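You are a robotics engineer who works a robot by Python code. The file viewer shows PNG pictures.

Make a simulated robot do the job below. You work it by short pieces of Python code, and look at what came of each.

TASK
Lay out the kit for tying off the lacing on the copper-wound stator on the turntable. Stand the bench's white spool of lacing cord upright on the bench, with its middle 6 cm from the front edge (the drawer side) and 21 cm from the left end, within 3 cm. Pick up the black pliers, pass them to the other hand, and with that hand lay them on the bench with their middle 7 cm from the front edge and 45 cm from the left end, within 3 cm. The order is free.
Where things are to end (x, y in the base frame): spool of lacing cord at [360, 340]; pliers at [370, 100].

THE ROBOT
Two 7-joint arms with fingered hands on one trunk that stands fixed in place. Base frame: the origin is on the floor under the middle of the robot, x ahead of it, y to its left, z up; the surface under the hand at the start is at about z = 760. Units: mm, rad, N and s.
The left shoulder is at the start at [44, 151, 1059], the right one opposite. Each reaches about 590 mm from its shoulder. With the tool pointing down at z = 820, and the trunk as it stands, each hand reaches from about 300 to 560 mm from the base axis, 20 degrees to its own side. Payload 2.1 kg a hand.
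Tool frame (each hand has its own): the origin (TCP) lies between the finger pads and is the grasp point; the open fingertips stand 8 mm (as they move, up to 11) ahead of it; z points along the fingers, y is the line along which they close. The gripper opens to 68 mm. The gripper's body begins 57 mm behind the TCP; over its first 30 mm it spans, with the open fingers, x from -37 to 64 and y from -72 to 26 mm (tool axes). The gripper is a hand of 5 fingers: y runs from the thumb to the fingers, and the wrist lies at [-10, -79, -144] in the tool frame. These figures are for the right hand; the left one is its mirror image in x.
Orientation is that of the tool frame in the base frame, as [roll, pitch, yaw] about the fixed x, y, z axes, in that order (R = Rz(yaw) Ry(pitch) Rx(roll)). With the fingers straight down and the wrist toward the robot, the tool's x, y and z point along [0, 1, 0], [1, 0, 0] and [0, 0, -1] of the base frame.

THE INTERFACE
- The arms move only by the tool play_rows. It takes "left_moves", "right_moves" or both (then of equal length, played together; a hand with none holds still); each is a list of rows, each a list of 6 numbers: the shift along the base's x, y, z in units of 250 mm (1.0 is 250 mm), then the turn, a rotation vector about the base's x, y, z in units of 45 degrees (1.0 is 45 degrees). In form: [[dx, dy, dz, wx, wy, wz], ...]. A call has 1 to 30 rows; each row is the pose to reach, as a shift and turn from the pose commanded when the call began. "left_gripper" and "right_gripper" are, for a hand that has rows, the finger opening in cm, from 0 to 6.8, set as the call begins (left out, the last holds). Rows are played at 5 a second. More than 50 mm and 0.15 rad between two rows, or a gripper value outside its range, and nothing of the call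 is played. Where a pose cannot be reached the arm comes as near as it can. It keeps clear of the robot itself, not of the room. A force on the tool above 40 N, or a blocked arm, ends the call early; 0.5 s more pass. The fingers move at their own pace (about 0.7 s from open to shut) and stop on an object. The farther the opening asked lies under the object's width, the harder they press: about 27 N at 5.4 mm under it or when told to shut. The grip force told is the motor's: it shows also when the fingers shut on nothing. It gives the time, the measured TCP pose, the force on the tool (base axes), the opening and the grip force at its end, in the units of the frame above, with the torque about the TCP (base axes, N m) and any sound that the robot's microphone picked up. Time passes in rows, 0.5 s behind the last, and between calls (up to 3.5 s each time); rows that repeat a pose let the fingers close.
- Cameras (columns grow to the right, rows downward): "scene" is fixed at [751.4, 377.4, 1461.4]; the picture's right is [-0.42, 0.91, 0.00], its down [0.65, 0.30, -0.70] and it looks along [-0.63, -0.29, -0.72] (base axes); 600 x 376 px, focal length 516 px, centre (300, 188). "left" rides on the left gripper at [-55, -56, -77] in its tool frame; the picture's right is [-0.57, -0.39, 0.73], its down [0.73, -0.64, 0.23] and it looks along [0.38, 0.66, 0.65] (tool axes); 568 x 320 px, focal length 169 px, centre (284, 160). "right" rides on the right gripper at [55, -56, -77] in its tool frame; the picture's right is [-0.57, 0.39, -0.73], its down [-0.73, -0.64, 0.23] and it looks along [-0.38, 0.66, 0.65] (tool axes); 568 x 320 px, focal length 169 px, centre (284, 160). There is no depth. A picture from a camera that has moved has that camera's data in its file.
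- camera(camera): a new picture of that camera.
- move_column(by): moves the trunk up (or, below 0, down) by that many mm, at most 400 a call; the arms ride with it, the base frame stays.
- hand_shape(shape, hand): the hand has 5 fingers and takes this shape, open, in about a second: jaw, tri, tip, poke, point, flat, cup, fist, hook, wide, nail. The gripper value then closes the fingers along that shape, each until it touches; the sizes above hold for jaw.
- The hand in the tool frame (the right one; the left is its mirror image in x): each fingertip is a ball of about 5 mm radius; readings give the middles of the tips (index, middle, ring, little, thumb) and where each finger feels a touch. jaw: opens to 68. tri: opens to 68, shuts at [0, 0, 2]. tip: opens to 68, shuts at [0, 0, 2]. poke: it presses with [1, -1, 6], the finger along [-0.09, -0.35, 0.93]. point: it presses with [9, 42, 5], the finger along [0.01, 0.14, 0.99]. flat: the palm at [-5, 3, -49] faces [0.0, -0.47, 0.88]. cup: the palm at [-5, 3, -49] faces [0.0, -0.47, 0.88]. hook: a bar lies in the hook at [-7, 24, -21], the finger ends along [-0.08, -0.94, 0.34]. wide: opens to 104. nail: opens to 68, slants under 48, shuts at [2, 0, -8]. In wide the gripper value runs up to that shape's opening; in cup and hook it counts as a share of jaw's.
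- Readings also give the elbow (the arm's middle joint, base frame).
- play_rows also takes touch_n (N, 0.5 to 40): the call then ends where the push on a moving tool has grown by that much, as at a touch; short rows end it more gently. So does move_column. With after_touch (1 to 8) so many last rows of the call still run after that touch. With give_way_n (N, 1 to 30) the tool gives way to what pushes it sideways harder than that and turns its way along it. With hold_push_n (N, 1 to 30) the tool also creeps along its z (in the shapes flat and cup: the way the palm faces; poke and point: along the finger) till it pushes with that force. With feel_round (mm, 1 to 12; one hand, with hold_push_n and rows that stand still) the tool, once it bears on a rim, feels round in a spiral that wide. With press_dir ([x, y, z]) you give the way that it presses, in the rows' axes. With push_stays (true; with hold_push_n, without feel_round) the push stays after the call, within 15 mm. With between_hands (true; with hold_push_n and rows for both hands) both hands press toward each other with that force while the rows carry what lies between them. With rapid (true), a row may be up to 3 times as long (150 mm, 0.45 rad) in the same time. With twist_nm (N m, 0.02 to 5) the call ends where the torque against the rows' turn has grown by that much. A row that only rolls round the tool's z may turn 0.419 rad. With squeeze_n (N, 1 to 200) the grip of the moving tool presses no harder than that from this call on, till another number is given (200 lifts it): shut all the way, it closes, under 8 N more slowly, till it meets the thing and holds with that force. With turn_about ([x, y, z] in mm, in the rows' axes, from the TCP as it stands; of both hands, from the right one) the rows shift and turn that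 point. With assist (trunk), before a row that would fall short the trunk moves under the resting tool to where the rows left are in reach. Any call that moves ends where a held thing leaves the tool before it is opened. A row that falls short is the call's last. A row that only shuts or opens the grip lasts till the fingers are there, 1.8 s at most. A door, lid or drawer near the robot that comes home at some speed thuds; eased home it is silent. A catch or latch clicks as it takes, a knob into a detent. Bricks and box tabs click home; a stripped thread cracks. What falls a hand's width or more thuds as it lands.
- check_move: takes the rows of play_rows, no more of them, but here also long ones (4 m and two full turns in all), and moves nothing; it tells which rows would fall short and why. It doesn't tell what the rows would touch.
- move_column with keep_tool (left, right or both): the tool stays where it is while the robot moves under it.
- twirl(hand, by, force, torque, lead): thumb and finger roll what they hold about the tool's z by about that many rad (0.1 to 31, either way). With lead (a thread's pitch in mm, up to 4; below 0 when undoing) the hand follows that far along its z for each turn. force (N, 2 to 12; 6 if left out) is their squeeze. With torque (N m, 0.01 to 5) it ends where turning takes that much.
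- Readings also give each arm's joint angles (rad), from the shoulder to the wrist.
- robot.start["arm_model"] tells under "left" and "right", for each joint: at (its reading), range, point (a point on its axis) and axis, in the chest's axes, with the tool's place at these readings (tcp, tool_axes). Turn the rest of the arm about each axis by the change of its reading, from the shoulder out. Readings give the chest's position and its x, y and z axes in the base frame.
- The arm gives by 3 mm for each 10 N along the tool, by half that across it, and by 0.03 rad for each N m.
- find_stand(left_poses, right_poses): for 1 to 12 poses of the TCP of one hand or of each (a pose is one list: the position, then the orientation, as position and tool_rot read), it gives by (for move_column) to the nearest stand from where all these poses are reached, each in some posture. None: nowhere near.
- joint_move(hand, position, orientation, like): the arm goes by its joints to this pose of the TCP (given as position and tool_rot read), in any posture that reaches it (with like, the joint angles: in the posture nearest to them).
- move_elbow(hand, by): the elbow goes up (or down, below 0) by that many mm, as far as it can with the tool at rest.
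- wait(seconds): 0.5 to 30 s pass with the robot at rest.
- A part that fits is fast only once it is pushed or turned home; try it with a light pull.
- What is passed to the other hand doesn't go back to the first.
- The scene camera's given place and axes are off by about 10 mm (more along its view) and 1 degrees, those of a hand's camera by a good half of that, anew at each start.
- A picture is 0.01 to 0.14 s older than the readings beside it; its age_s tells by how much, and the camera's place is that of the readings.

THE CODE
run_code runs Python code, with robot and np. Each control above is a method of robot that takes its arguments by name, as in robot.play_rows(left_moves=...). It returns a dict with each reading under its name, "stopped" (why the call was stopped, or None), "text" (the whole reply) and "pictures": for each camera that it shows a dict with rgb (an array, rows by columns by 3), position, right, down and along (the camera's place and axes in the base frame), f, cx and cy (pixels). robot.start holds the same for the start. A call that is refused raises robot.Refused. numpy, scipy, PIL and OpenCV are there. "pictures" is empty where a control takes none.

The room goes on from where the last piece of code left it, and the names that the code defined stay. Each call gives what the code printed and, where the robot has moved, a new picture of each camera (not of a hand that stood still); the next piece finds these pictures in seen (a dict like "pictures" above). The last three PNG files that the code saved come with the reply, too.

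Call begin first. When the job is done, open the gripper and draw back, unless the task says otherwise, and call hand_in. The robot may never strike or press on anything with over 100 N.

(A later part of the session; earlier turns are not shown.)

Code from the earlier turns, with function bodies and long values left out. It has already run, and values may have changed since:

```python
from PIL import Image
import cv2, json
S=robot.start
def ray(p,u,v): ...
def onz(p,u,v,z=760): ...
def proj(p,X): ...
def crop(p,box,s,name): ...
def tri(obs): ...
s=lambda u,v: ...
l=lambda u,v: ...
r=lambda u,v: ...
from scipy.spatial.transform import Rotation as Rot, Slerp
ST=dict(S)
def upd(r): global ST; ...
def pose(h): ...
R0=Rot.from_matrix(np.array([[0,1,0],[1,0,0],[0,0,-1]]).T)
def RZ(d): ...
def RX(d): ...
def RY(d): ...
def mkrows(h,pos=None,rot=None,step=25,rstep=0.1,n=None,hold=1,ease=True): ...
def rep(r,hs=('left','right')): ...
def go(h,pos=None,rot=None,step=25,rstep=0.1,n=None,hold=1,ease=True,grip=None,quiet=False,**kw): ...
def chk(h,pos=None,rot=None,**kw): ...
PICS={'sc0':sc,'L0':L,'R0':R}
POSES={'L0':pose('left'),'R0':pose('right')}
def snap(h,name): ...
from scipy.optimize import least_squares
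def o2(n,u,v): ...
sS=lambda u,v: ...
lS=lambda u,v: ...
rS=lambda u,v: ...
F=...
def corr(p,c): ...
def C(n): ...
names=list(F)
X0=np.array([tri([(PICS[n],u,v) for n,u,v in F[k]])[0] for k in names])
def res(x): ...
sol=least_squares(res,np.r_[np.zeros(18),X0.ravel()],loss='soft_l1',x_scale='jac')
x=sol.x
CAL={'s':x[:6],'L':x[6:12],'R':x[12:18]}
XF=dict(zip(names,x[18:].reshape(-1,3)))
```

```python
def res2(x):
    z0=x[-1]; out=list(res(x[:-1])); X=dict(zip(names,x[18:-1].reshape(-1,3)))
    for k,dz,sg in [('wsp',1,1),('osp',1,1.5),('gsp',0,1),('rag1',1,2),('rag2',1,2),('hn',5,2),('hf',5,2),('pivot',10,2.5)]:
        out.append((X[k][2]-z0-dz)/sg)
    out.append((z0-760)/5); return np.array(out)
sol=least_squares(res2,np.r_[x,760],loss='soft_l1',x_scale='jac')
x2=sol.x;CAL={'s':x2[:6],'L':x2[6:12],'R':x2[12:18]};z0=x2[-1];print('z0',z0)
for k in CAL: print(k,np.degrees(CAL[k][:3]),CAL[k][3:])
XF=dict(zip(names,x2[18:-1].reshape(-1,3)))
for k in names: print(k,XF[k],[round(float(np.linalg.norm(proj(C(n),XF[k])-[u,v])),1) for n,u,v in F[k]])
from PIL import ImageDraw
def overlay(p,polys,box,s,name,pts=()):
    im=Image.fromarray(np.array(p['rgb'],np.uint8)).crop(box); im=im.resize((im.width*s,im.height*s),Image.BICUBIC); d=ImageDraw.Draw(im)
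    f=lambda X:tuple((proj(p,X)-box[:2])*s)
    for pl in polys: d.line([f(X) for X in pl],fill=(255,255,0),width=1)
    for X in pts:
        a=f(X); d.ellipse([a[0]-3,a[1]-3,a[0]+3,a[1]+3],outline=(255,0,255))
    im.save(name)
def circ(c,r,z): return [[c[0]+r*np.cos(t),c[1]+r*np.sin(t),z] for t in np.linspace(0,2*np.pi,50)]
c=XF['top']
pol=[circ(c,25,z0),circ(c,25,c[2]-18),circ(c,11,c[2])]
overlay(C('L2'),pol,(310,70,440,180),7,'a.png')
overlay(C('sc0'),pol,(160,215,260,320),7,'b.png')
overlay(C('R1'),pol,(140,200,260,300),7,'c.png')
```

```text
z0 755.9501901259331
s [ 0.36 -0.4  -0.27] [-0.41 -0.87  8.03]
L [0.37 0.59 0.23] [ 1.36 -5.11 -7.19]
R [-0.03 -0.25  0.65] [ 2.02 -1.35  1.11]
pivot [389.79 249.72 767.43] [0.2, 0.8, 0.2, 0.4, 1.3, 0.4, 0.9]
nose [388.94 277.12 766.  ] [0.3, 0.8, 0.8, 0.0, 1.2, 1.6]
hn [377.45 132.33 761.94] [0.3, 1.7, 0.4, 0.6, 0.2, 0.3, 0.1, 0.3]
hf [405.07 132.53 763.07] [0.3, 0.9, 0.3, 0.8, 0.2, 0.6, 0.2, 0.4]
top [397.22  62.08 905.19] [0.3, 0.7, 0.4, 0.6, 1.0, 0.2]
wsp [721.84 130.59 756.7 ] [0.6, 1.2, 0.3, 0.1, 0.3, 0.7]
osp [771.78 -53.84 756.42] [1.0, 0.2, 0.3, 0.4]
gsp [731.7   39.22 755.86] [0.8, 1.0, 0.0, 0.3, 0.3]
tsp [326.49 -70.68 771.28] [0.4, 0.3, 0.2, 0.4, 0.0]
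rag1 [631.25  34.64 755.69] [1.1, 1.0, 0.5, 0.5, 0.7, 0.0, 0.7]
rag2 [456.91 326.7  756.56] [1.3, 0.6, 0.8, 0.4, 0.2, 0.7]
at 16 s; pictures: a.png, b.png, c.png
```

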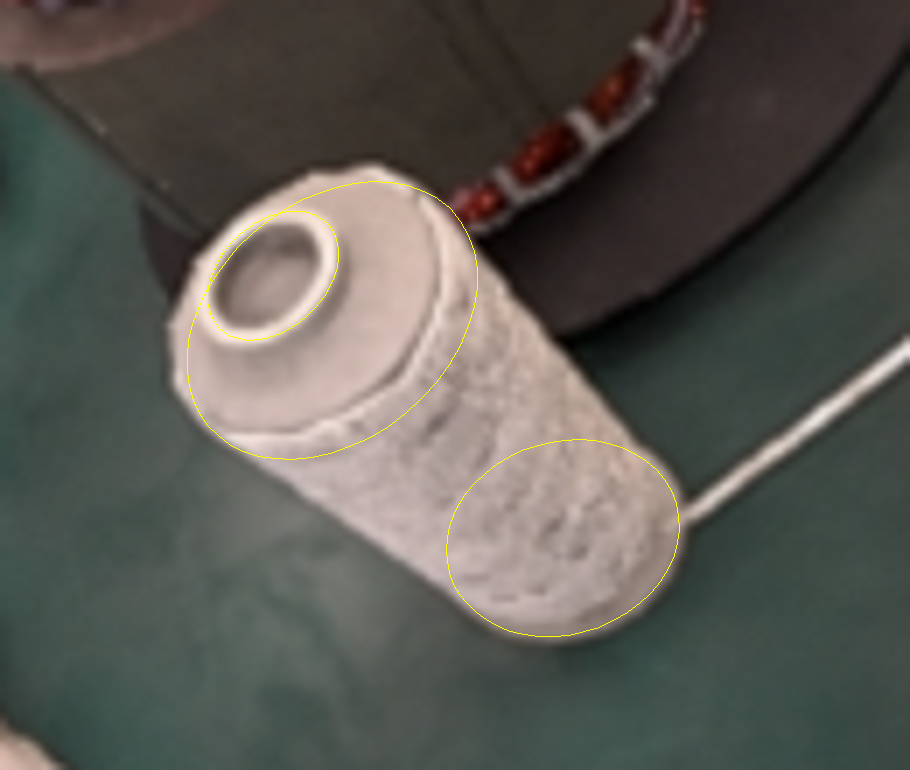

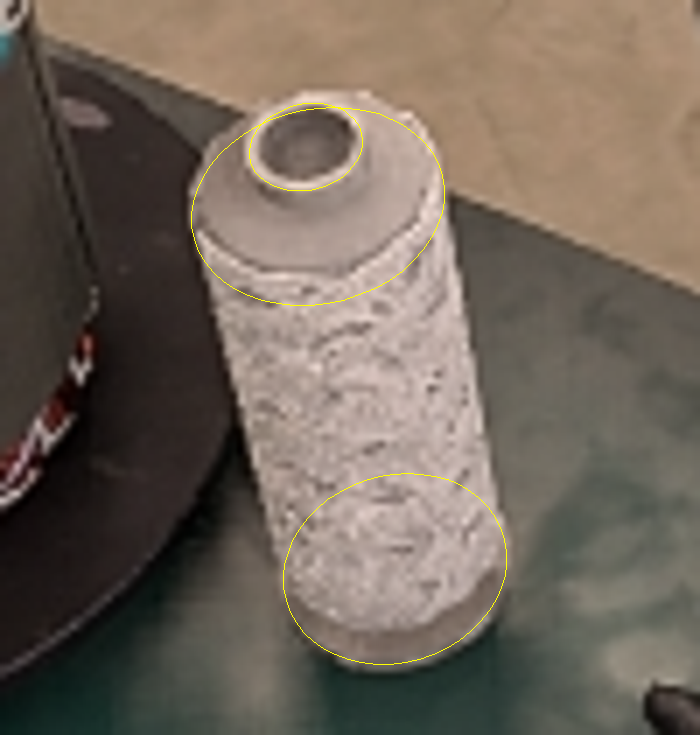

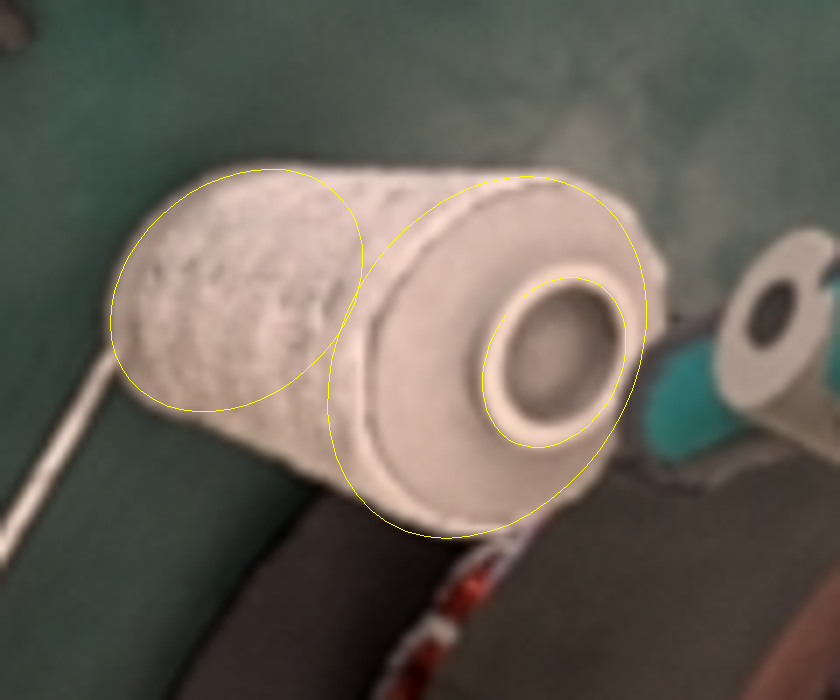

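```python
Rs=RZ(-28)*R0
cs=np.array([397.2,62.1,0])-Rs.apply([1.5,0,0])
def path(h,wps,step=25,rstep=0.1):
    p0,r0=pose(h); pa,ra=p0,r0; rows=[]
    for pb,rb in wps:
        pb=np.array(pb,float); w=(rb*ra.inv()).as_rotvec()
        n=int(max(1,np.ceil(np.linalg.norm(pb-pa)/step),np.ceil(np.linalg.norm(w)/rstep)))
        for t in np.arange(1,n+1)/n:
            r=Rot.from_rotvec(w*t)*ra
            rows.append(list(map(float,np.r_[(pa+(pb-pa)*t-p0)/250,(r*r0.inv()).as_rotvec()/(np.pi/4)])))
        pa,ra=pb,rb
    return rows
rows=path('left',[(cs+[0,0,875],Rs),(cs+[0,0,930],Rs),([365,340,930],Rs),([360,340,875],Rs)],step=40)
print(robot.check_move(left_moves=rows)['text'])
go('left',cs+[0,0,925],Rs,step=15); p=snap('left','L4')
pol=[circ(c,25.5,z0),circ(c,25,893),circ(c,11,c[2])]
overlay(C('L4'),pol,(220,100,480,320),4,'a.png',pts=[pose('left')[0]+pose('left')[1].apply(t) for t in ST['left_fingertips']])
```

```text
every row is in reach
left fingertips at the last pose, as now bent (base frame): [[391.0, 319.0, 874.0], [397.0, 329.0, 873.0], [402.0, 338.0, 876.0], [405.0, 348.0, 889.0], [325.0, 359.0, 875.0]]
stopped: None clock 18.0
left {'position': [396.1, 61.1, 925.7], 'tool_rot': [3.141, 0.002, 1.082], 'wrist_force': [0.0, -1.4, 0.2], 'wrist_torque': [0.01, -0.01, -0.01], 'width': 67.9, 'grasp_force': 0.1, 'joint angles': [-0.887, 2.532, 0.897, 1.904, 1.375, -0.656, 0.932], 'elbow': [215.0, 260.3, 1142.9]}
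{"left joints allow a turn about the tool's z of": [1.047, -0.524], 'chest position': [29.8, -0.2, 1055.9]}
at 18 s; pictures: scene, left, a.png
```

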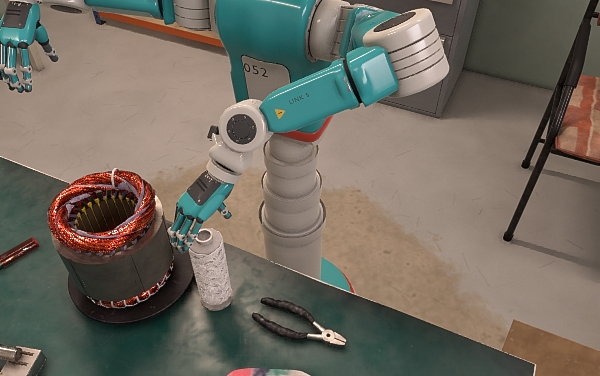

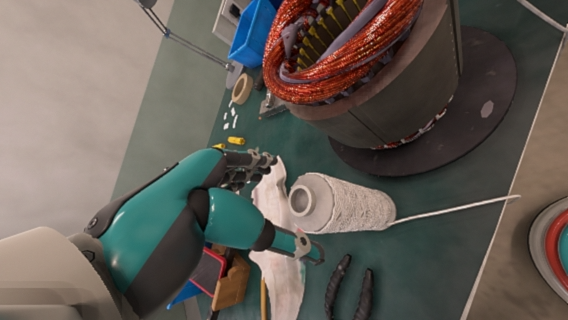

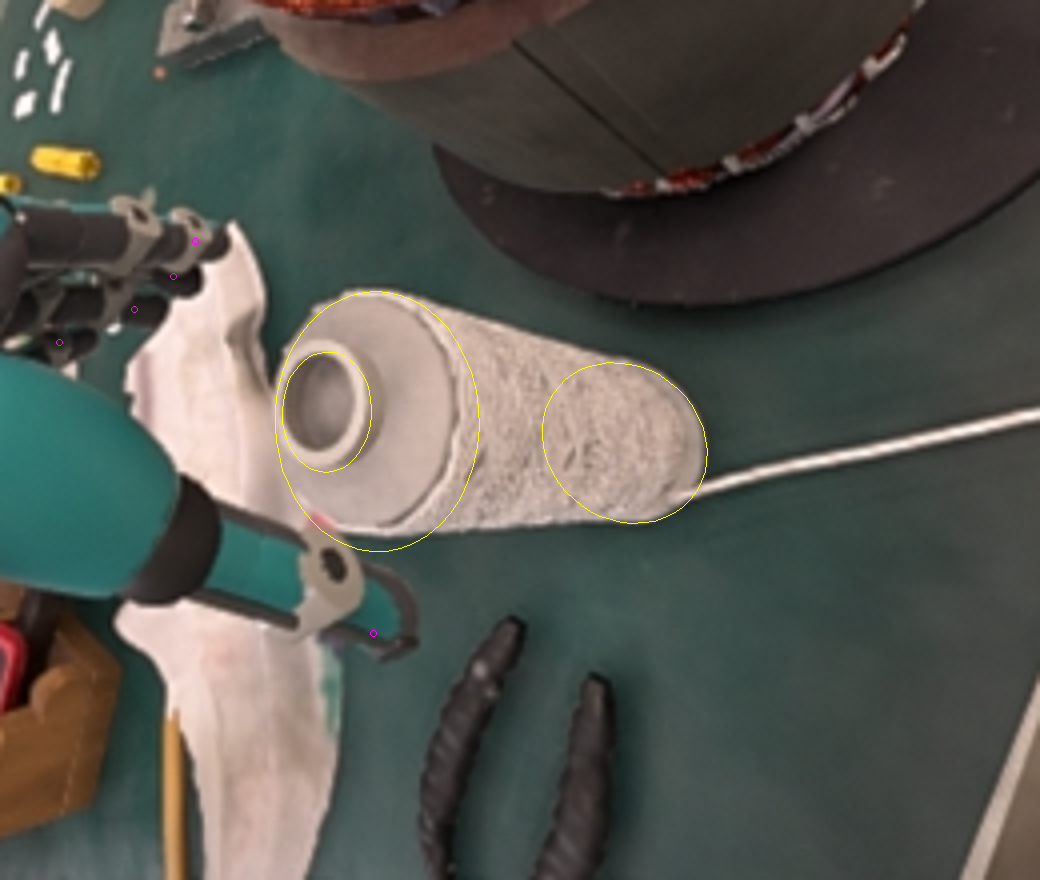

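```python
l4=lambda u,v:('L4',220+u/4,100+v/4)
F['top'].append(l4(325,403));F['hn'].append(l4(597,678));F['hf'].append(l4(514,620));F['osp'].append(l4(159,73));F['tsp'].append(('L4',488,108.5));F['rag1'].append(l4(234,223))
pL,rL=POSES['L4']
TIPS=[('L4',pL+rL.apply(t),l4(*uv)[1:]) for t,uv in zip(ST['left_fingertips'],[(214,243),(186,281),(151,312),(81,343),(393,622)])]
pR,rR=POSES['R1']
TIPS+=[('R1',pR+rR.apply(t),np.array(uv)/2) for t,uv in zip(S['right_fingertips'],[(575,311),(590,330),(610,346),(647,362),(473,517)])]
def res3(x):
    out=list(res2(x)); c={'s':x[:6],'L':x[6:12],'R':x[12:18]}
    for n,X,uv in TIPS: out+=list((proj(corr(PICS[n],c[n[0]]),X)-uv)/1.2)
    return np.array(out)
sol=least_squares(res3,x2,loss='soft_l1',x_scale='jac')
x3=sol.x;CAL={'s':x3[:6],'L':x3[6:12],'R':x3[12:18]};z0=x3[-1];print('z0',z0)
for k in CAL: print(k,np.degrees(CAL[k][:3]),CAL[k][3:])
XF=dict(zip(names,x3[18:-1].reshape(-1,3)))
for k in names: print(k,XF[k],[round(float(np.linalg.norm(proj(C(n),XF[k])-[u,v])),1) for n,u,v in F[k]])
print([ (proj(C(n),X)-uv).round(1) for n,X,uv in TIPS])
```

```text
z0 760.5958616933907
s [ 0.47 -0.42 -0.36] [-0.5  -2.75  3.93]
L [0.42 0.37 0.18] [ -1.17  -5.77 -11.3 ]
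R [ 0.27 -0.21  0.88] [ 5.41  0.02 -1.96]
pivot [389.63 249.76 772.18] [0.1, 1.0, 0.3, 0.3, 1.5, 0.7, 0.6]
nose [388.72 277.2  770.85] [0.4, 0.9, 0.9, 0.2, 1.5, 1.4]
hn [377.6  132.12 766.57] [0.3, 1.9, 0.2, 0.9, 0.4, 0.5, 0.1, 0.2, 1.4]
hf [405.26 132.35 767.82] [0.3, 1.0, 0.5, 1.1, 0.5, 0.5, 0.2, 0.5, 1.5]
top [397.19  61.46 909.2 ] [0.3, 1.7, 0.5, 0.6, 0.6, 0.5, 0.5]
wsp [723.27 130.85 761.43] [0.8, 1.0, 0.2, 0.1, 0.3, 0.5]
osp [773.75 -54.74 760.95] [0.8, 0.4, 0.4, 0.3, 0.5]
gsp [733.09  39.2  760.56] [1.0, 0.7, 0.2, 0.4, 0.2]
tsp [326.79 -70.88 776.28] [0.2, 0.4, 0.6, 0.6, 0.1, 1.2]
rag1 [631.81  34.51 760.14] [0.8, 0.8, 0.3, 0.5, 0.6, 0.1, 1.1, 0.7]
rag2 [457.01 327.1  761.52] [1.5, 0.4, 0.9, 0.4, 0.3, 0.8]
[array([-0.6,  0.5]), array([ 1. , -0.6]), array([ 0.2, -0.2]), array([-0.3,  0.1]), array([-1., -0.]), array([-0.7,  0.1]), array([-0.2,  0.5]), array([0.8, 0.5]), array([-0.7, -0.2]), array([0.8, 0.9])]
at 18 s; pictures: none, as the robot has not moved
```

```python
cs=np.array([397.2,61.5,0])-Rs.apply([1.5,0,0])
r=go('left',cs+[0,0,880],Rs,step=8,touch_n=4)
print(r['text'])
```

```text
stopped: None clock 20.6
left {'position': [398.4, 59.8, 880.7], 'tool_rot': [3.141, 0.002, 1.082], 'wrist_force': [0.5, -0.3, 0.4], 'wrist_torque': [-0.01, 0.01, -0.02], 'width': 67.9, 'grasp_force': 0.0, 'joint angles': [-1.023, 2.557, 0.864, 1.89, 1.138, -0.604, 1.1], 'elbow': [226.9, 255.6, 1122.6]}
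{"left joints allow a turn about the tool's z of": [0.175, -0.175], 'chest position': [29.8, -0.2, 1055.9]}
clock: 20.6
left_position: [398.4, 59.8, 880.7]
left_tool_rot: [3.141, 0.002, 1.082]
left_wrist_force: [0.5, -0.3, 0.4]
left_wrist_torque: [-0.01, 0.01, -0.02]
left_width: 67.9
left_grasp_force: 0.0
left_shape: jaw
left_fingertips: [[-3.6, 38.3, 2.3], [6.5, 38.8, 3.5], [17.7, 39.2, 0.5], [28.0, 36.6, -12.7], [-0.4, -38.7, 0.8]]
left_joint angles: [-1.023, 2.557, 0.864, 1.89, 1.138, -0.604, 1.1]
left_elbow: [226.9, 255.6, 1122.6]
right_position: [341.4, -220.9, 1060.0]
right_tool_rot: [3.138, -0.006, 1.836]
right_wrist_force: [0.3, -0.8, -0.1]
right_wrist_torque: [0.01, 0.0, 0.0]
right_width: 67.8
right_grasp_force: 0.0
right_shape: jaw
right_fingertips: [[4.4, 37.0, 2.1], [-7.4, 38.5, 3.2], [-18.4, 39.1, -0.5], [-28.1, 37.3, -11.6], [-0.3, -38.7, 0.7]]
right_joint angles: [1.801, 1.23, -0.984, 1.922, -1.564, 1.62, -2.705]
right_elbow: [135.4, -348.6, 1081.1]
left joints allow a turn about the tool's z of: [0.175, -0.175]
trunk travel left (down, up): [-296.0, 608.0]
chest position: [29.8, -0.2, 1055.9]
chest axes: [[0.9934, 0.0001, -0.1144], [0.0, 1.0, 0.0008], [0.1144, -0.0008, 0.9934]]
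at 21 s; pictures: scene, left
```

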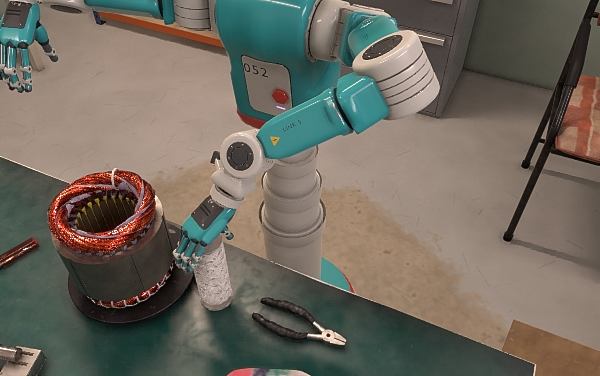

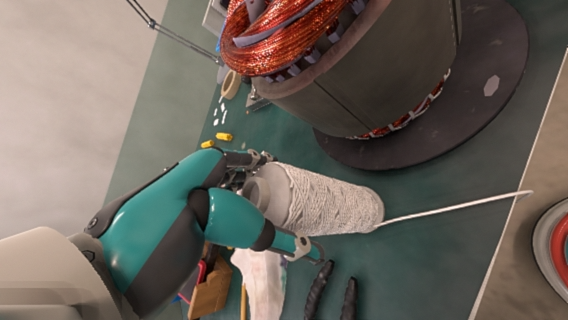

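```python
r=go('left',cs+[0,0,880],Rs,n=1,hold=1,quiet=True); print(pose('left')[0])
Z=[[0.]*6]
r=upd(robot.play_rows(left_moves=Z*5,left_gripper=0,squeeze_n=5)); rep(r,('left',))
r=upd(robot.play_rows(left_moves=Z*3,left_gripper=0,squeeze_n=16)); print(r['text'])
```

```text
[393.7  60.8 879.7]
stopped: None clock 23.3
left {'position': [394.1, 60.8, 879.8], 'tool_rot': [3.141, 0.002, 1.082], 'wrist_force': [0.6, -0.3, 0.6], 'mean force': [0.22, -0.12, 0.06], 'wrist_torque': [-0.03, 0.0, -0.01], 'width': 42.6, 'grasp_force': 4.7, 'touch': [[-3.4, 22.5, 2.8], [7.0, 22.2, 2.9], [16.1, 18.6, 0.3], None, [-0.5, -22.9, 1.8]], 'joint angles': [-1.023, 2.552, 0.866, 1.904, 1.124, -0.609, 1.114], 'elbow': [226.7, 253.9, 1119.6]}
{"left joints allow a turn about the tool's z of": [0.175, -0.349], 'chest position': [30.0, -0.3, 1055.9]}
clock: 24.1
left_position: [394.0, 61.0, 879.7]
left_tool_rot: [3.141, 0.002, 1.082]
left_wrist_force: [0.0, 0.7, 0.1]
left_mean force: [0.25, -0.06, 0.2]
left_wrist_torque: [0.0, -0.03, 0.03]
left_width: 36.7
left_grasp_force: 16.4
left_shape: jaw
left_fingertips: [[-3.4, 26.6, 2.7], [6.9, 26.2, 2.1], [17.7, 22.6, 0.3], [27.9, 21.1, -8.1], [-0.5, -25.2, 1.7]]
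left_touch: [[-3.9, 23.3, 2.9], [6.0, 24.3, 3.2], [16.6, 19.7, -0.1], -, [-1.0, -22.6, 1.4]]
left_joint angles: [-1.023, 2.552, 0.866, 1.904, 1.124, -0.609, 1.114]
left_elbow: [226.7, 253.9, 1119.6]
right_position: [341.4, -220.8, 1060.0]
right_tool_rot: [3.138, -0.006, 1.836]
right_wrist_force: [-0.5, 0.9, 0.1]
right_mean force: [-0.01, -0.11, -0.06]
right_wrist_torque: [0.01, 0.03, -0.01]
right_width: 67.8
right_grasp_force: 0.1
right_shape: jaw
right_fingertips: [[4.4, 37.0, 2.1], [-7.4, 38.5, 3.2], [-18.4, 39.1, -0.5], [-28.1, 37.3, -11.6], [-0.3, -38.7, 0.7]]
right_joint angles: [1.801, 1.23, -0.984, 1.922, -1.564, 1.62, -2.705]
right_elbow: [135.4, -348.6, 1081.1]
left joints allow a turn about the tool's z of: [0.175, -0.349]
trunk travel left (down, up): [-296.0, 608.0]
chest position: [29.9, -0.1, 1055.9]
chest axes: [[0.9934, 0.0001, -0.1144], [0.0, 1.0, 0.0007], [0.1144, -0.0007, 0.9934]]
at 24 s; pictures: scene, left
```

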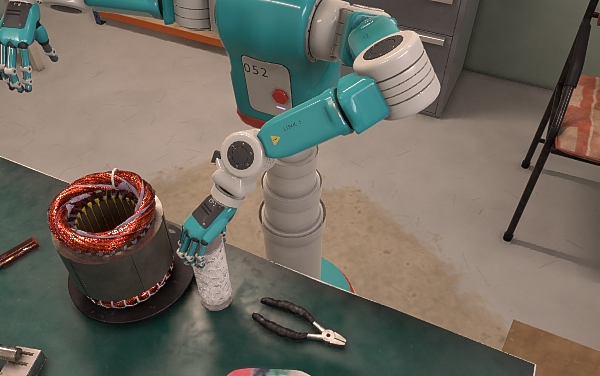

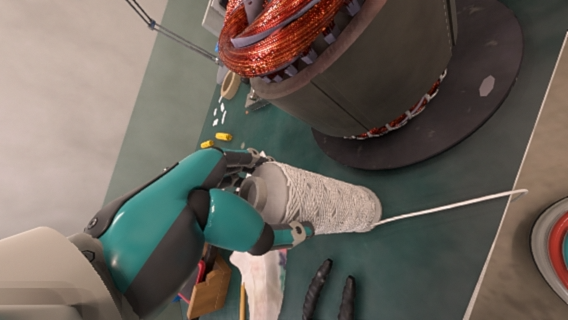

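```python
snap('left','L5'); pg,rg=pose('left')
r=go('left',pg+[0,3,45],None,step=8,hold=3)
p=snap('scene','sc1'); crop(p,(130,170,400,376),4,'a.png')
p=snap('left','L6'); crop(p,(200,60,568,320),3,'b.png')
```

```text
stopped: None clock 26.4
left {'position': [394.0, 63.4, 925.6], 'tool_rot': [3.141, 0.002, 1.082], 'wrist_force': [0.5, -0.4, -1.9], 'mean force': [-0.28, 0.08, -1.54], 'wrist_torque': [0.01, 0.03, 0.0], 'width': 37.0, 'grasp_force': 15.7, 'touch': [[-4.2, 22.6, 3.4], [7.2, 23.7, 3.7], [17.5, 19.8, 0.8], None, [-1.3, -23.7, 1.7]], 'joint angles': [-0.867, 2.529, 0.876, 1.92, 1.375, -0.644, 0.941], 'elbow': [208.1, 259.9, 1147.6]}
{"left joints allow a turn about the tool's z of": [1.047, -0.524], 'chest position': [30.0, -0.1, 1055.9]}
at 26 s; pictures: scene, left, a.png, b.png
```

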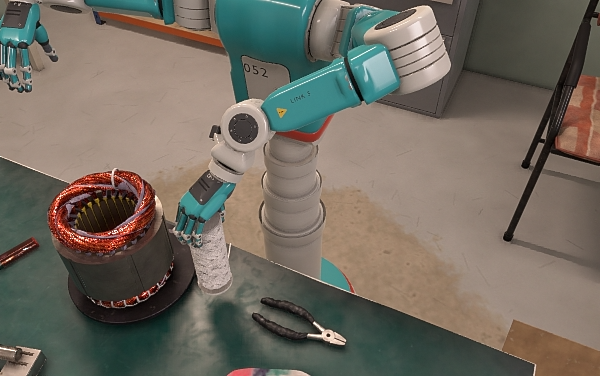

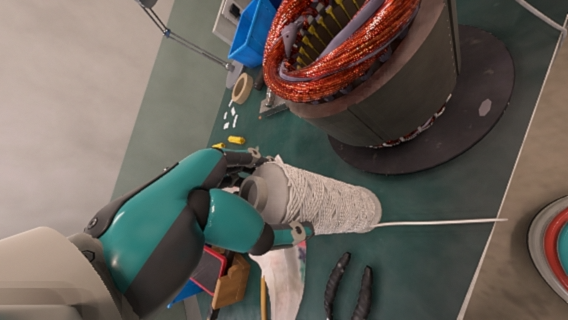

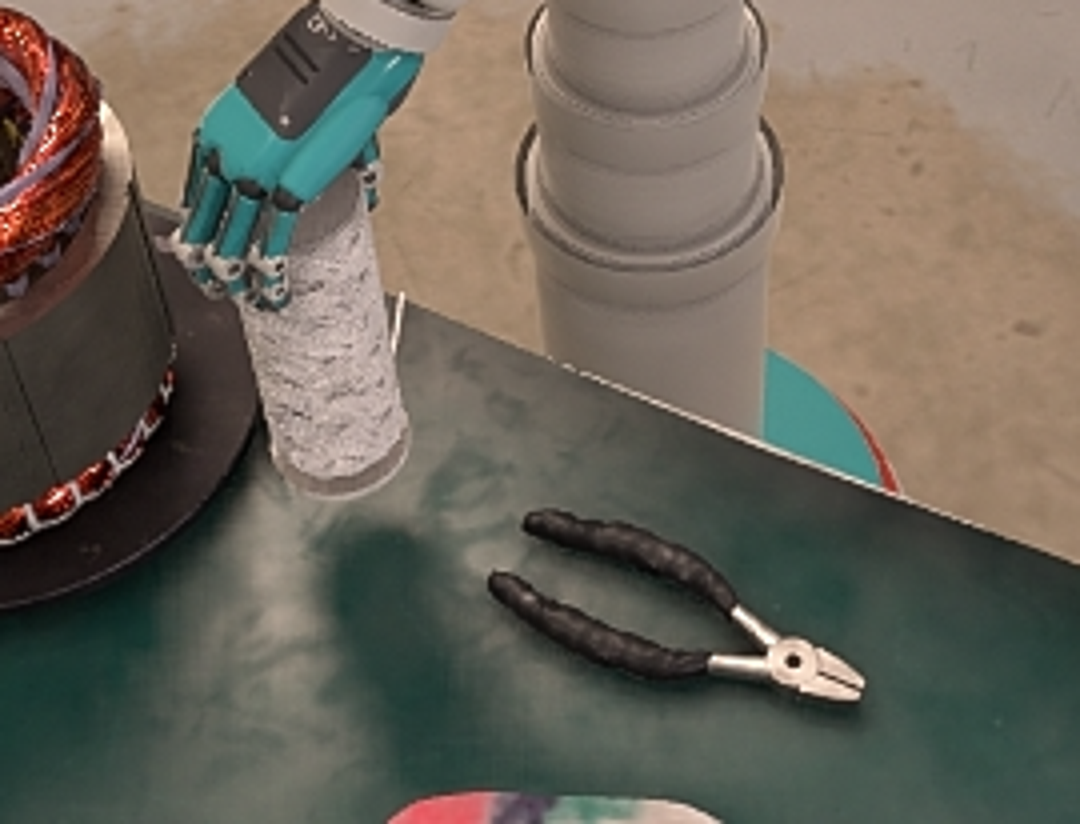

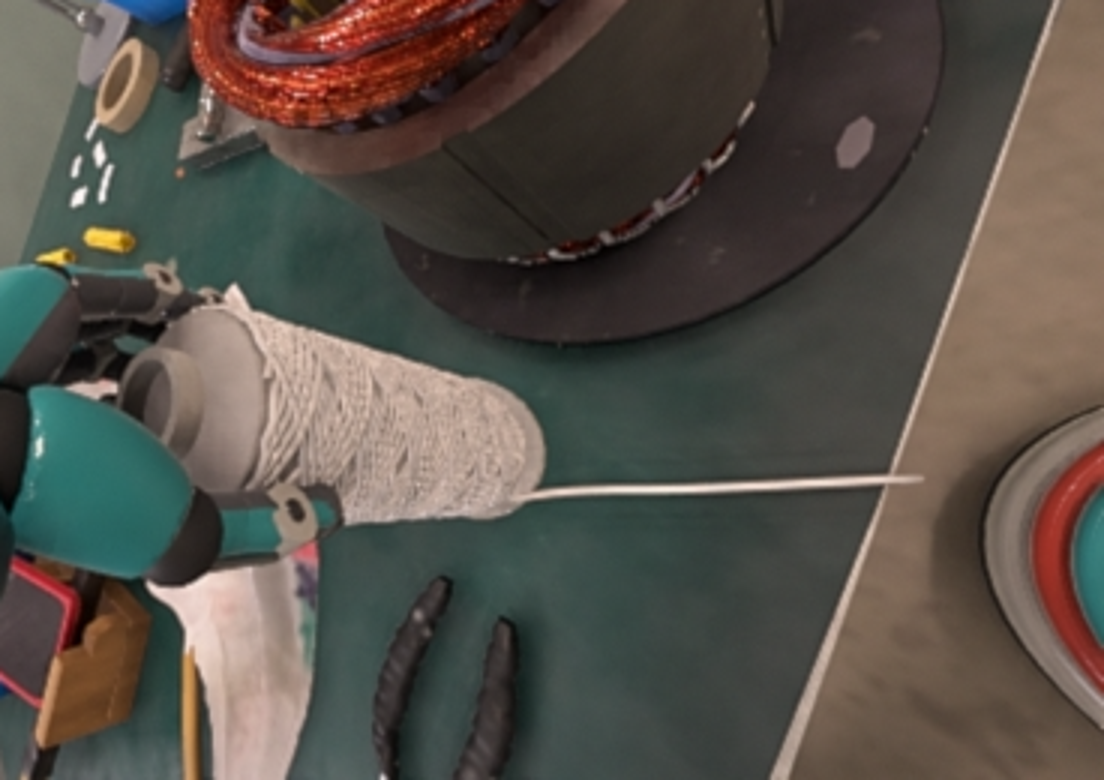

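```python
ct=np.array([361,340,0])-Rs.apply([1.5,0,0])
r=go('left',[360,120,928],rg,step=15,hold=0)
r=go('left',ct+[0,0,915],rg,step=18,hold=3)
p=snap('left','L7'); crop(p,(200,60,568,320),3,'b.png')
```

```text
stopped: None clock 28.1
left {'position': [362.0, 120.5, 925.8], 'tool_rot': [3.14, 0.002, 1.082], 'wrist_force': [-0.2, -0.6, -1.8], 'wrist_torque': [0.0, 0.01, -0.01], 'width': 35.8, 'grasp_force': 16.4, 'touch': [[-3.8, 23.2, 3.8], [6.2, 24.0, 2.7], [16.8, 20.4, 0.1], None, [0.0, -23.3, 1.5]], 'joint angles': [-0.763, 2.218, 0.794, 2.135, 1.333, -0.688, 0.815], 'elbow': [168.8, 316.0, 1136.7]}
{"left joints allow a turn about the tool's z of": [1.745, -1.396], 'chest position': [29.2, 1.4, 1058.2]}
stopped: None clock 33.0
left {'position': [359.3, 340.1, 916.4], 'tool_rot': [3.14, 0.004, 1.082], 'wrist_force': [0.5, 0.2, -2.4], 'mean force': [0.06, 0.25, -2.0], 'wrist_torque': [-0.03, 0.02, -0.01], 'width': 35.6, 'grasp_force': 16.1, 'touch': [[-3.9, 23.2, 3.0], [7.5, 24.3, 3.4], [16.6, 20.4, 0.0], None, [0.5, -23.5, 2.4]], 'joint angles': [-0.644, 1.693, 0.682, 1.524, 2.004, -0.929, -0.583], 'elbow': [85.9, 365.6, 1073.3]}
{"left joints allow a turn about the tool's z of": [1.047, -3.316], 'chest position': [28.4, 1.5, 1058.6]}
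at 33 s; pictures: scene, left, b.png
```

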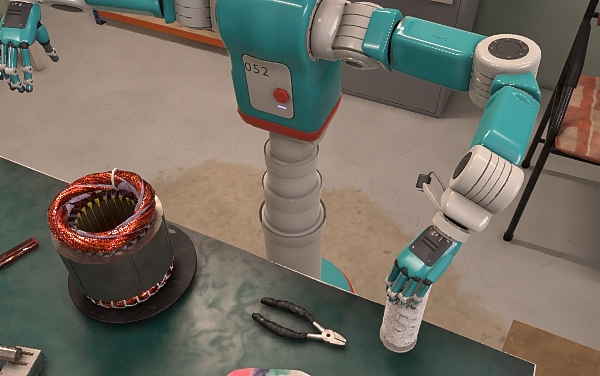

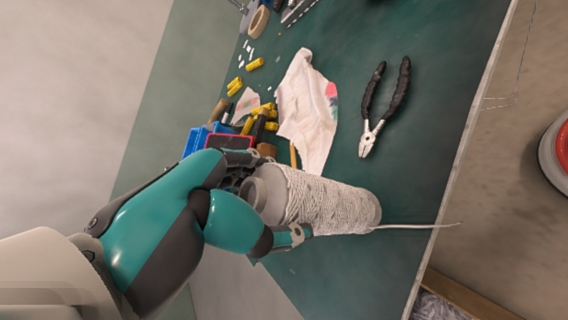

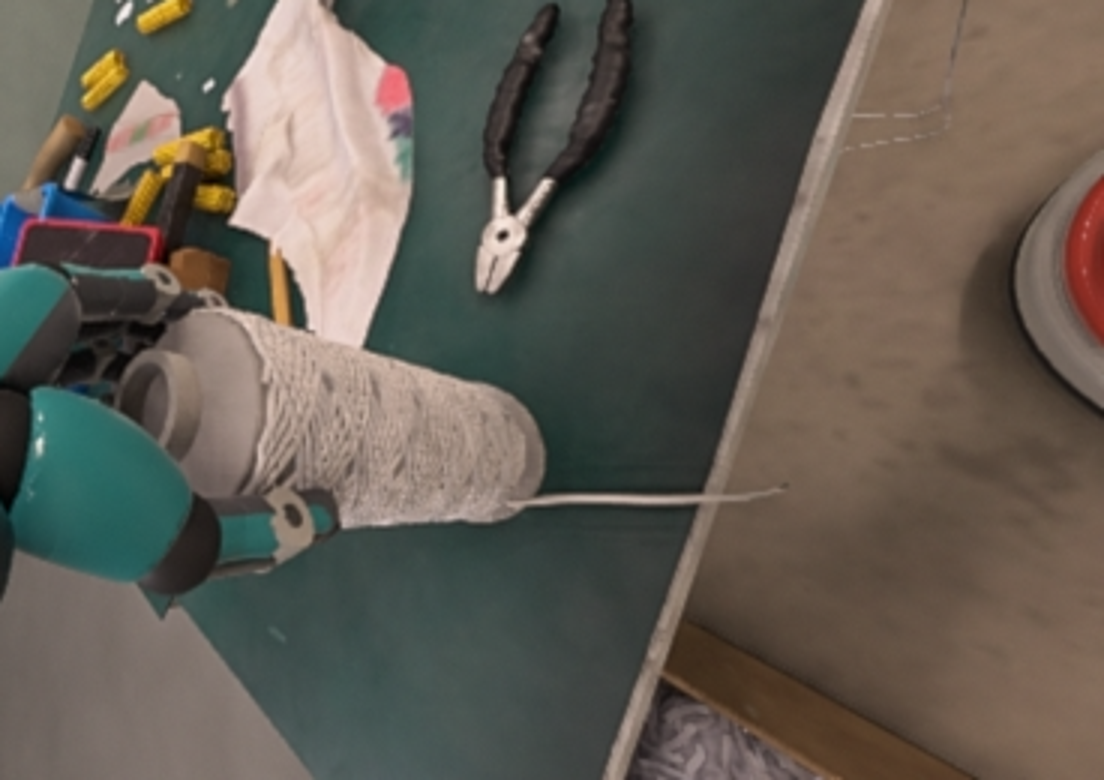

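```python
r=go('left',[358.5,340,889],rg,step=8,hold=1)
p0=pose('left')[0]
r=go('left',p0+[0,0,-14],None,step=1.5,hold=0,ease=False,touch_n=2.5)
r=upd(robot.wait(seconds=0.6)); rep(r,('left',))
```

```text
stopped: None clock 34.5
left {'position': [359.3, 340.3, 887.6], 'tool_rot': [-3.135, -0.005, 1.082], 'wrist_force': [0.3, -0.8, -1.5], 'wrist_torque': [0.0, -0.01, -0.02], 'width': 35.6, 'grasp_force': 16.2, 'touch': [[-3.8, 23.0, 2.9], [7.3, 24.4, 3.3], [16.7, 20.4, 0.3], None, [0.2, -22.2, 2.0]], 'joint angles': [-0.726, 1.703, 0.639, 1.52, 2.039, -0.817, -0.637], 'elbow': [89.7, 364.7, 1072.5]}
{"left joints allow a turn about the tool's z of": [0.873, -3.142], 'chest position': [28.5, 1.5, 1058.6]}
stopped: stopped in row 8 (left hand): the force on the tool changed by as much as was asked; the commanded pose now lies on the row's line, as far along as the tool got clock 36.8
left {'position': [358.1, 338.2, 880.1], 'tool_rot': [-3.136, -0.005, 1.084], 'wrist_force': [0.3, -0.1, -2.4], 'wrist_torque': [0.0, -0.01, 0.0], 'width': 35.6, 'grasp_force': 15.9, 'touch': [[-3.6, 23.2, 2.2], [6.9, 23.5, 2.6], [16.6, 19.6, -0.2], None, [-1.0, -22.8, 1.7]], 'joint angles': [-0.75, 1.707, 0.628, 1.525, 2.049, -0.782, -0.648], 'elbow': [93.3, 365.6, 1070.6]}
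{"left joints allow a turn about the tool's z of": [0.873, -3.142], 'chest position': [28.4, 1.5, 1058.6], 'stopped in row 8 (left hand)': "the force on the tool changed by as much as was asked; the commanded pose now lies on the row's line, as far along as the tool got"}
stopped: None clock 37.5
left {'position': [358.2, 338.2, 880.1], 'tool_rot': [-3.136, -0.005, 1.084], 'wrist_force': [0.5, -0.5, -1.9], 'mean force': [-0.04, -0.08, -2.1], 'wrist_torque': [0.01, 0.05, 0.01], 'width': 35.6, 'grasp_force': 16.1, 'touch': [[-4.2, 23.5, 3.5], [7.2, 24.1, 1.8], [16.4, 19.7, 0.4], None, [-0.8, -23.3, 2.3]], 'joint angles': [-0.75, 1.707, 0.628, 1.525, 2.049, -0.78, -0.648], 'elbow': [93.3, 365.6, 1070.6]}
{'chest position': [28.5, 1.5, 1058.6]}
at 37 s; pictures: scene, left
```

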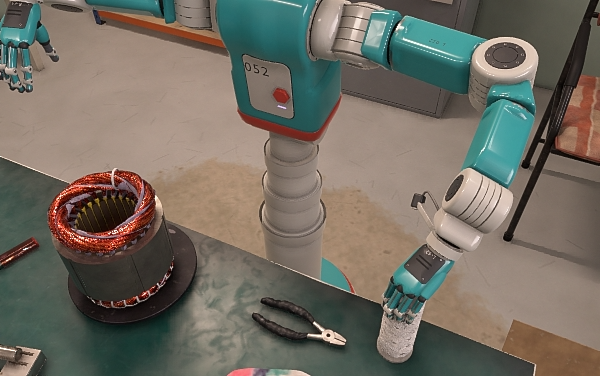

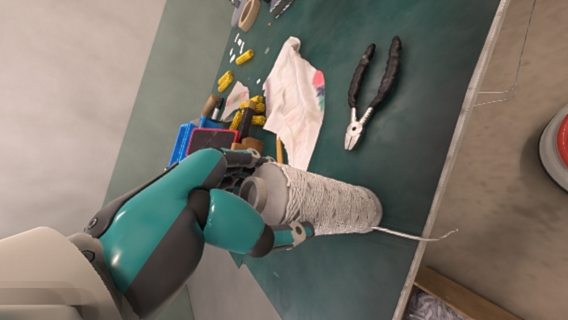

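```python
def rel(h,d,n=1,hold=2,**kw):
    rows=[[d[0]*t/250,d[1]*t/250,d[2]*t/250,0,0,0] for t in np.arange(1,n+1)/n]; rows+= [rows[-1]]*hold
    return upd(robot.play_rows(**{h+'_moves':rows},**kw))
for i in range(5):
    r=rel('left',[0,0,-0.5],hold=3); print(r['left_position'],r['left_mean force'],r['stopped'])
    if r['left_mean force'][2]>-0.3: break
```

```text
[358.2, 338.2, 880.1] [-0.27, 0.19, -1.8] None
[358.0, 338.3, 879.9] [0.06, 0.13, -0.26] None
at 39 s; pictures: scene
```

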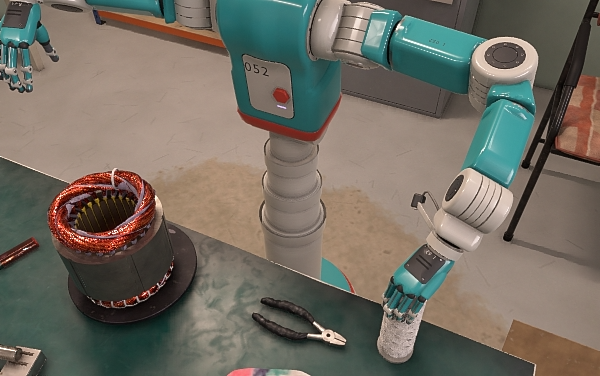

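```python
r=upd(robot.play_rows(left_moves=Z*2,left_gripper=0,squeeze_n=4))
r=upd(robot.play_rows(left_moves=Z*4,left_gripper=6.8)); rep(r,('left',))
p0=pose('left')[0]
r=go('left',p0+[0,0,75],None,step=10,hold=1)
p=snap('left','L8'); q=snap('scene','sc2')
pol=lambda c:[circ(c,25.5,760),circ(c,24,897),circ(c,11,909)]
overlay(C('L8'),pol([360,340]),(250,100,480,320),4,'a.png')
overlay(C('sc2'),pol([360,340]),(330,250,470,376),5,'b.png')
```

```text
stopped: None clock 41.9
left {'position': [359.0, 339.6, 879.9], 'tool_rot': [-3.136, -0.005, 1.084], 'wrist_force': [-0.3, -0.6, -0.5], 'mean force': [-0.18, -0.18, 0.12], 'wrist_torque': [-0.01, 0.0, 0.02], 'width': 65.6, 'grasp_force': 0.0, 'joint angles': [-0.761, 1.716, 0.628, 1.515, 2.063, -0.773, -0.66], 'elbow': [94.0, 366.1, 1068.8]}
{"left joints allow a turn about the tool's z of": [0.873, -3.142], 'chest position': [28.3, 1.3, 1058.6]}
stopped: None clock 44.4
left {'position': [358.7, 338.5, 954.4], 'tool_rot': [-3.136, -0.004, 1.083], 'wrist_force': [0.7, 0.2, -0.4], 'wrist_torque': [0.01, 0.02, -0.01], 'width': 65.6, 'grasp_force': 0.0, 'joint angles': [-0.518, 1.709, 0.702, 1.517, 1.977, -1.072, -0.52], 'elbow': [88.3, 365.1, 1080.1]}
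{"left joints allow a turn about the tool's z of": [1.047, -3.316], 'chest position': [28.2, 1.3, 1058.6]}
at 44 s; pictures: scene, left, a.png, b.png
```

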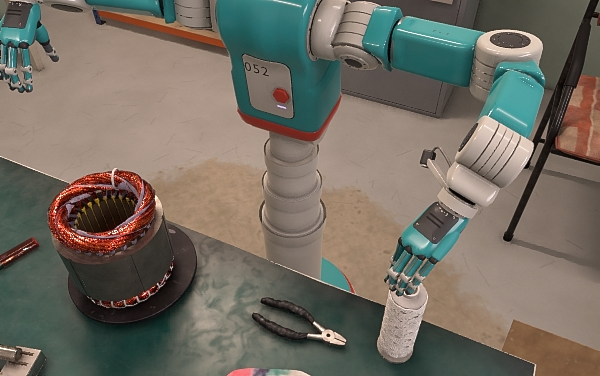

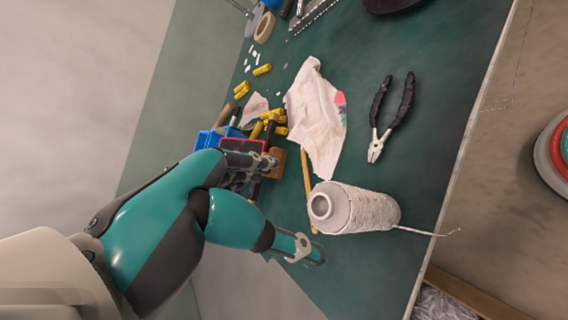

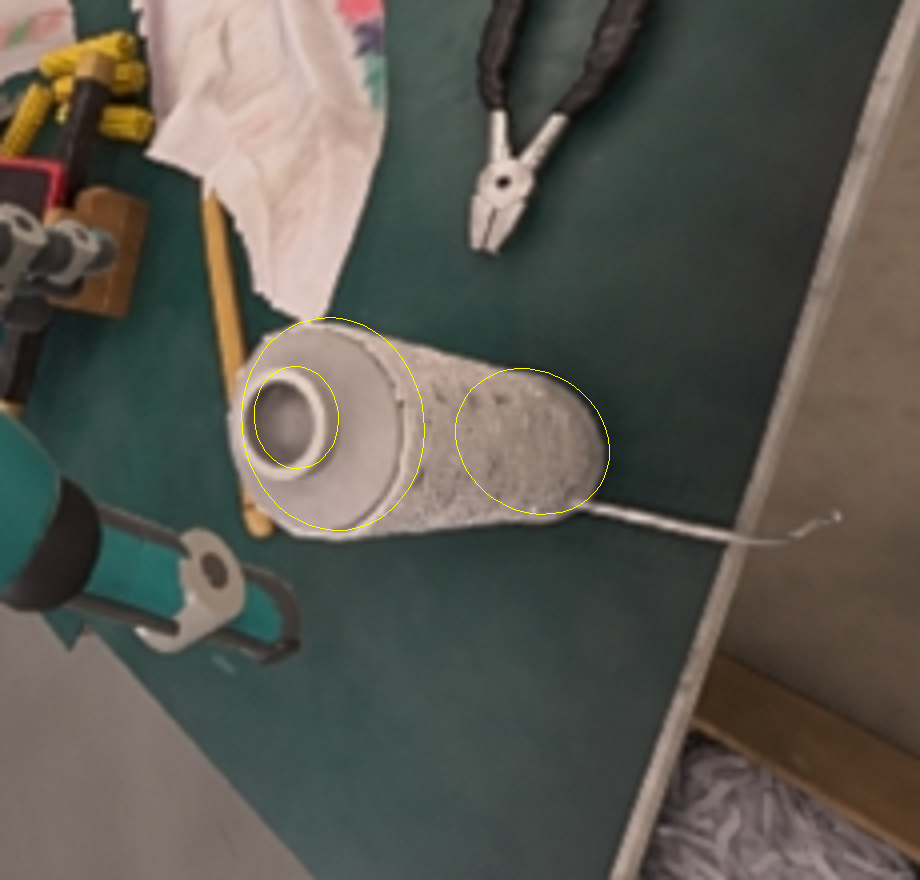

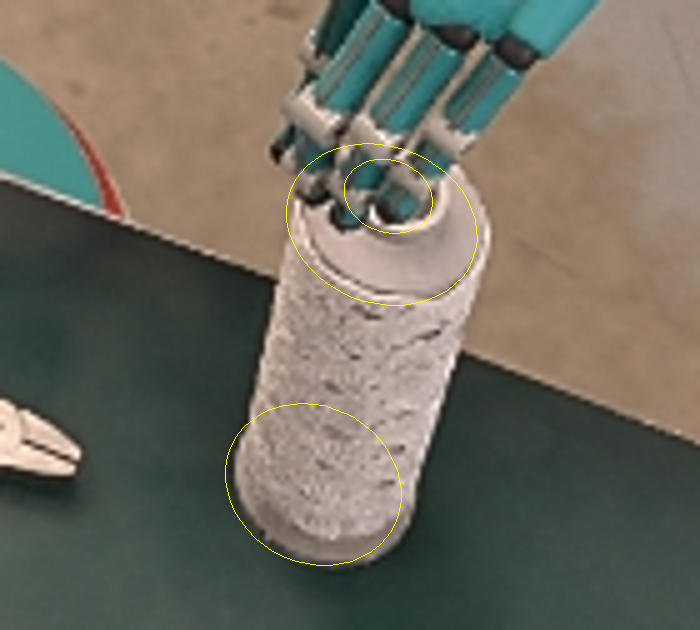

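```python
r=go('left',[385,215,960],RZ(-10)*R0,step=20)
r=go('left',[390,195,860],R0,step=20,grip=6.8); snap('left','L9')
def topdown(p,xr,yr,z,s=5,grid=10):
    # picture: right = +y, down = +x
    xs=np.arange(xr[0],xr[1],1/s);ys=np.arange(yr[0],yr[1],1/s)
    Xg,Yg=np.meshgrid(xs,ys,indexing='ij');q=np.stack([Xg,Yg,np.full_like(Xg,z)],-1)-p['position']
    a=q@p['along'];u=p['cx']+p['f']*(q@p['right'])/a-0.5;v=p['cy']+p['f']*(q@p['down'])/a-0.5
    im=Image.fromarray(cv2.remap(np.array(p['rgb'],np.uint8),u.astype('f4'),v.astype('f4'),cv2.INTER_CUBIC));d=ImageDraw.Draw(im,'RGBA')
    for x_ in range(int(xr[0]),int(xr[1]),grid): d.line([(0,(x_-xr[0])*s),(im.width,(x_-xr[0])*s)],fill=(255,255,0,60));d.text((2,(x_-xr[0])*s),str(x_),fill=(255,255,0))
    for y_ in range(int(yr[0]),int(yr[1]),grid): d.line([((y_-yr[0])*s,0),((y_-yr[0])*s,im.height)],fill=(255,255,0,60));d.text(((y_-yr[0])*s+2,10),str(y_),fill=(255,255,0))
    return im
def vstack(ims,name):
    W=max(i.width for i in ims);o=Image.new('RGB',(W,sum(i.height for i in ims)));y=0
    for i in ims:o.paste(i,(0,y));y+=i.height
    o.save(name)
vstack([topdown(C(n),(350,430),(110,300),767) for n in ['L9','R1','sc2']],'a.png')
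```

```text
stopped: None clock 47.4
left {'position': [383.9, 215.5, 959.5], 'tool_rot': [3.141, 0.0, 1.392], 'wrist_force': [1.0, 1.1, -0.2], 'wrist_torque': [-0.01, 0.04, -0.01], 'width': 65.6, 'grasp_force': 0.1, 'joint angles': [-0.559, 2.035, 0.668, 1.948, 1.518, -0.833, 0.635], 'elbow': [129.0, 336.7, 1134.5]}
{"left joints allow a turn about the tool's z of": [1.92, -2.094], 'chest position': [28.3, -1.7, 1057.6]}
stopped: None clock 49.2
left {'position': [389.4, 195.4, 861.8], 'tool_rot': [-3.137, -0.002, 1.569], 'wrist_force': [0.4, -0.3, -0.2], 'wrist_torque': [0.01, 0.0, -0.03], 'width': 65.6, 'grasp_force': 0.2, 'joint angles': [-0.942, 2.187, 0.656, 1.979, 0.911, -0.724, 1.365], 'elbow': [174.8, 321.5, 1109.7]}
{"left joints allow a turn about the tool's z of": [0.349, -1.222], 'chest position': [28.6, -1.9, 1057.6]}
at 49 s; pictures: scene, left, a.png
```

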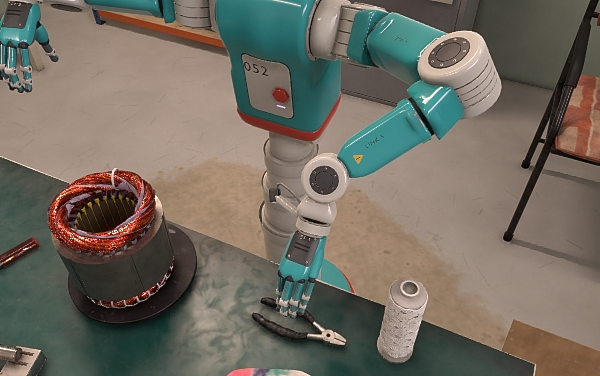

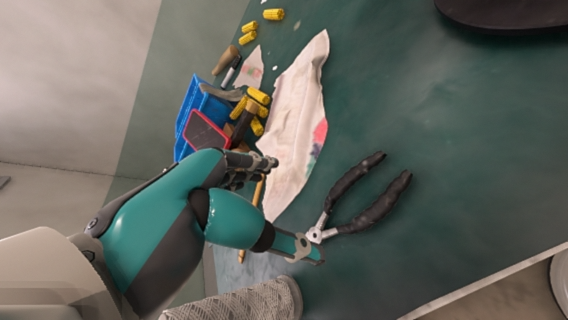

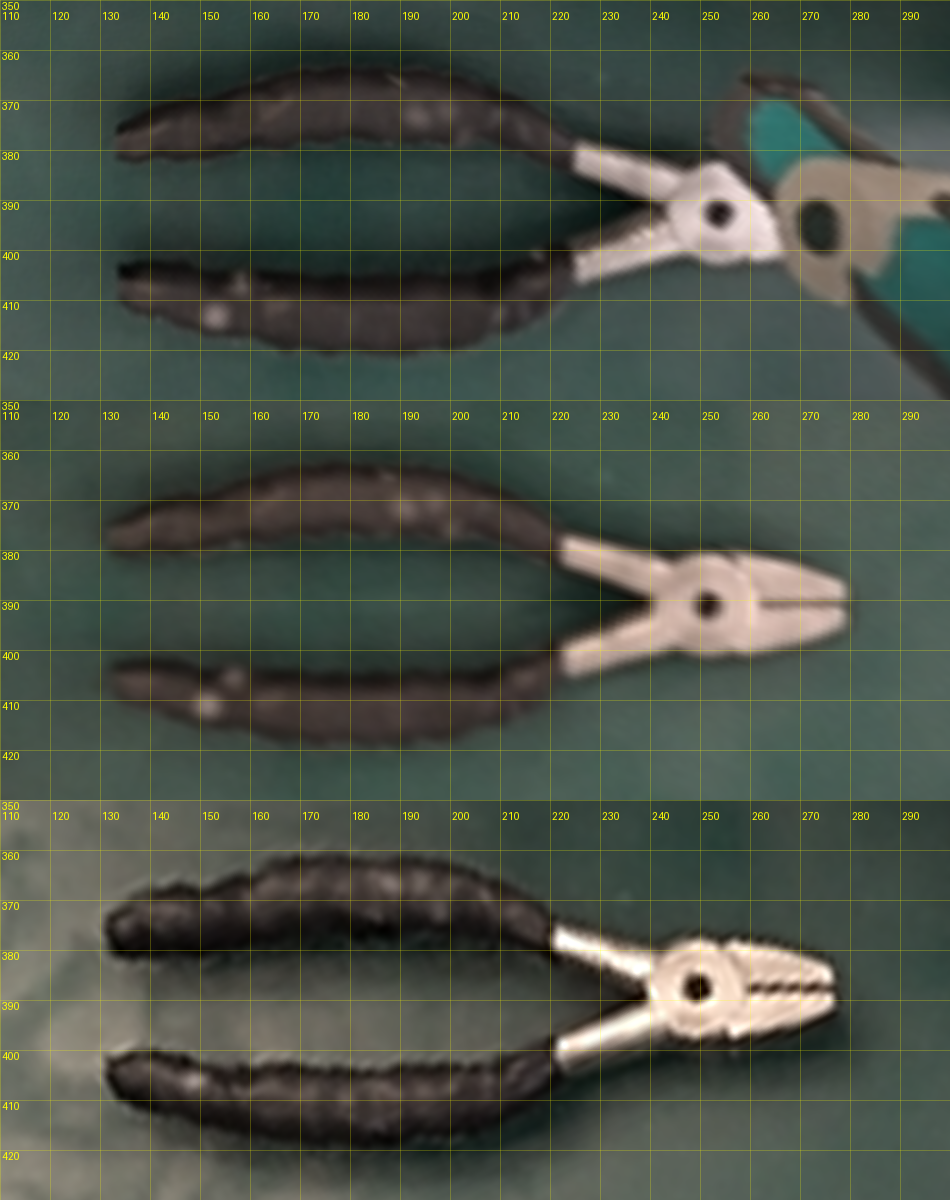

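```python
RLh=RX(-90)*R0; RRh=RX(90)*R0
def tryrows(h,wps):
    p0,r0=pose(h); rows=[list(map(float,np.r_[(np.array(p)-p0)/250,(r*r0.inv()).as_rotvec()/(np.pi/4)])) for p,r in wps]
    t=robot.check_move(**{h+'_moves':rows})['text']; print(h,t)
tryrows('left',[([390.5,188,769],R0),([390,188,850],R0),([385,150,960],R0),([380,120,1000],RX(-45)*R0),([380,80,1010],RLh),([380,170,1010],RLh)])
tryrows('right',[([360,-120,1070],RX(45)*R0),([380,-20,1050],RRh),([380,75,1045],RRh),([380,75,1000],RX(45)*R0),([370,110,930],R0),([370,130,769],R0)])
```

```text
left left hand would fall short: row 5, 6 (row 5: joint 1, 5 at its end (1 is at the shoulder); short by 14.0 mm and 0.279 rad; another posture of the arm reaches the last pose; with assist the robot looks for a place from which the rows are in reach)
left fingertips at the last pose, as now bent (base frame): [[417.0, 167.0, 1012.0], [420.0, 167.0, 1002.0], [420.0, 170.0, 991.0], [419.0, 183.0, 980.0], [342.0, 168.0, 1009.0]]
right right hand would fall short: row 6 (row 6: the arm would meet the other arm; short by 164.0 mm and 0.017 rad; another posture of the arm reaches the last pose; with assist the robot looks for a place from which the rows are in reach)
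right fingertips at the last pose, as now bent (base frame): [[408.0, 134.0, 767.0], [409.0, 123.0, 766.0], [409.0, 112.0, 769.0], [407.0, 102.0, 781.0], [331.0, 130.0, 768.0]]
at 49 s; pictures: scene
```

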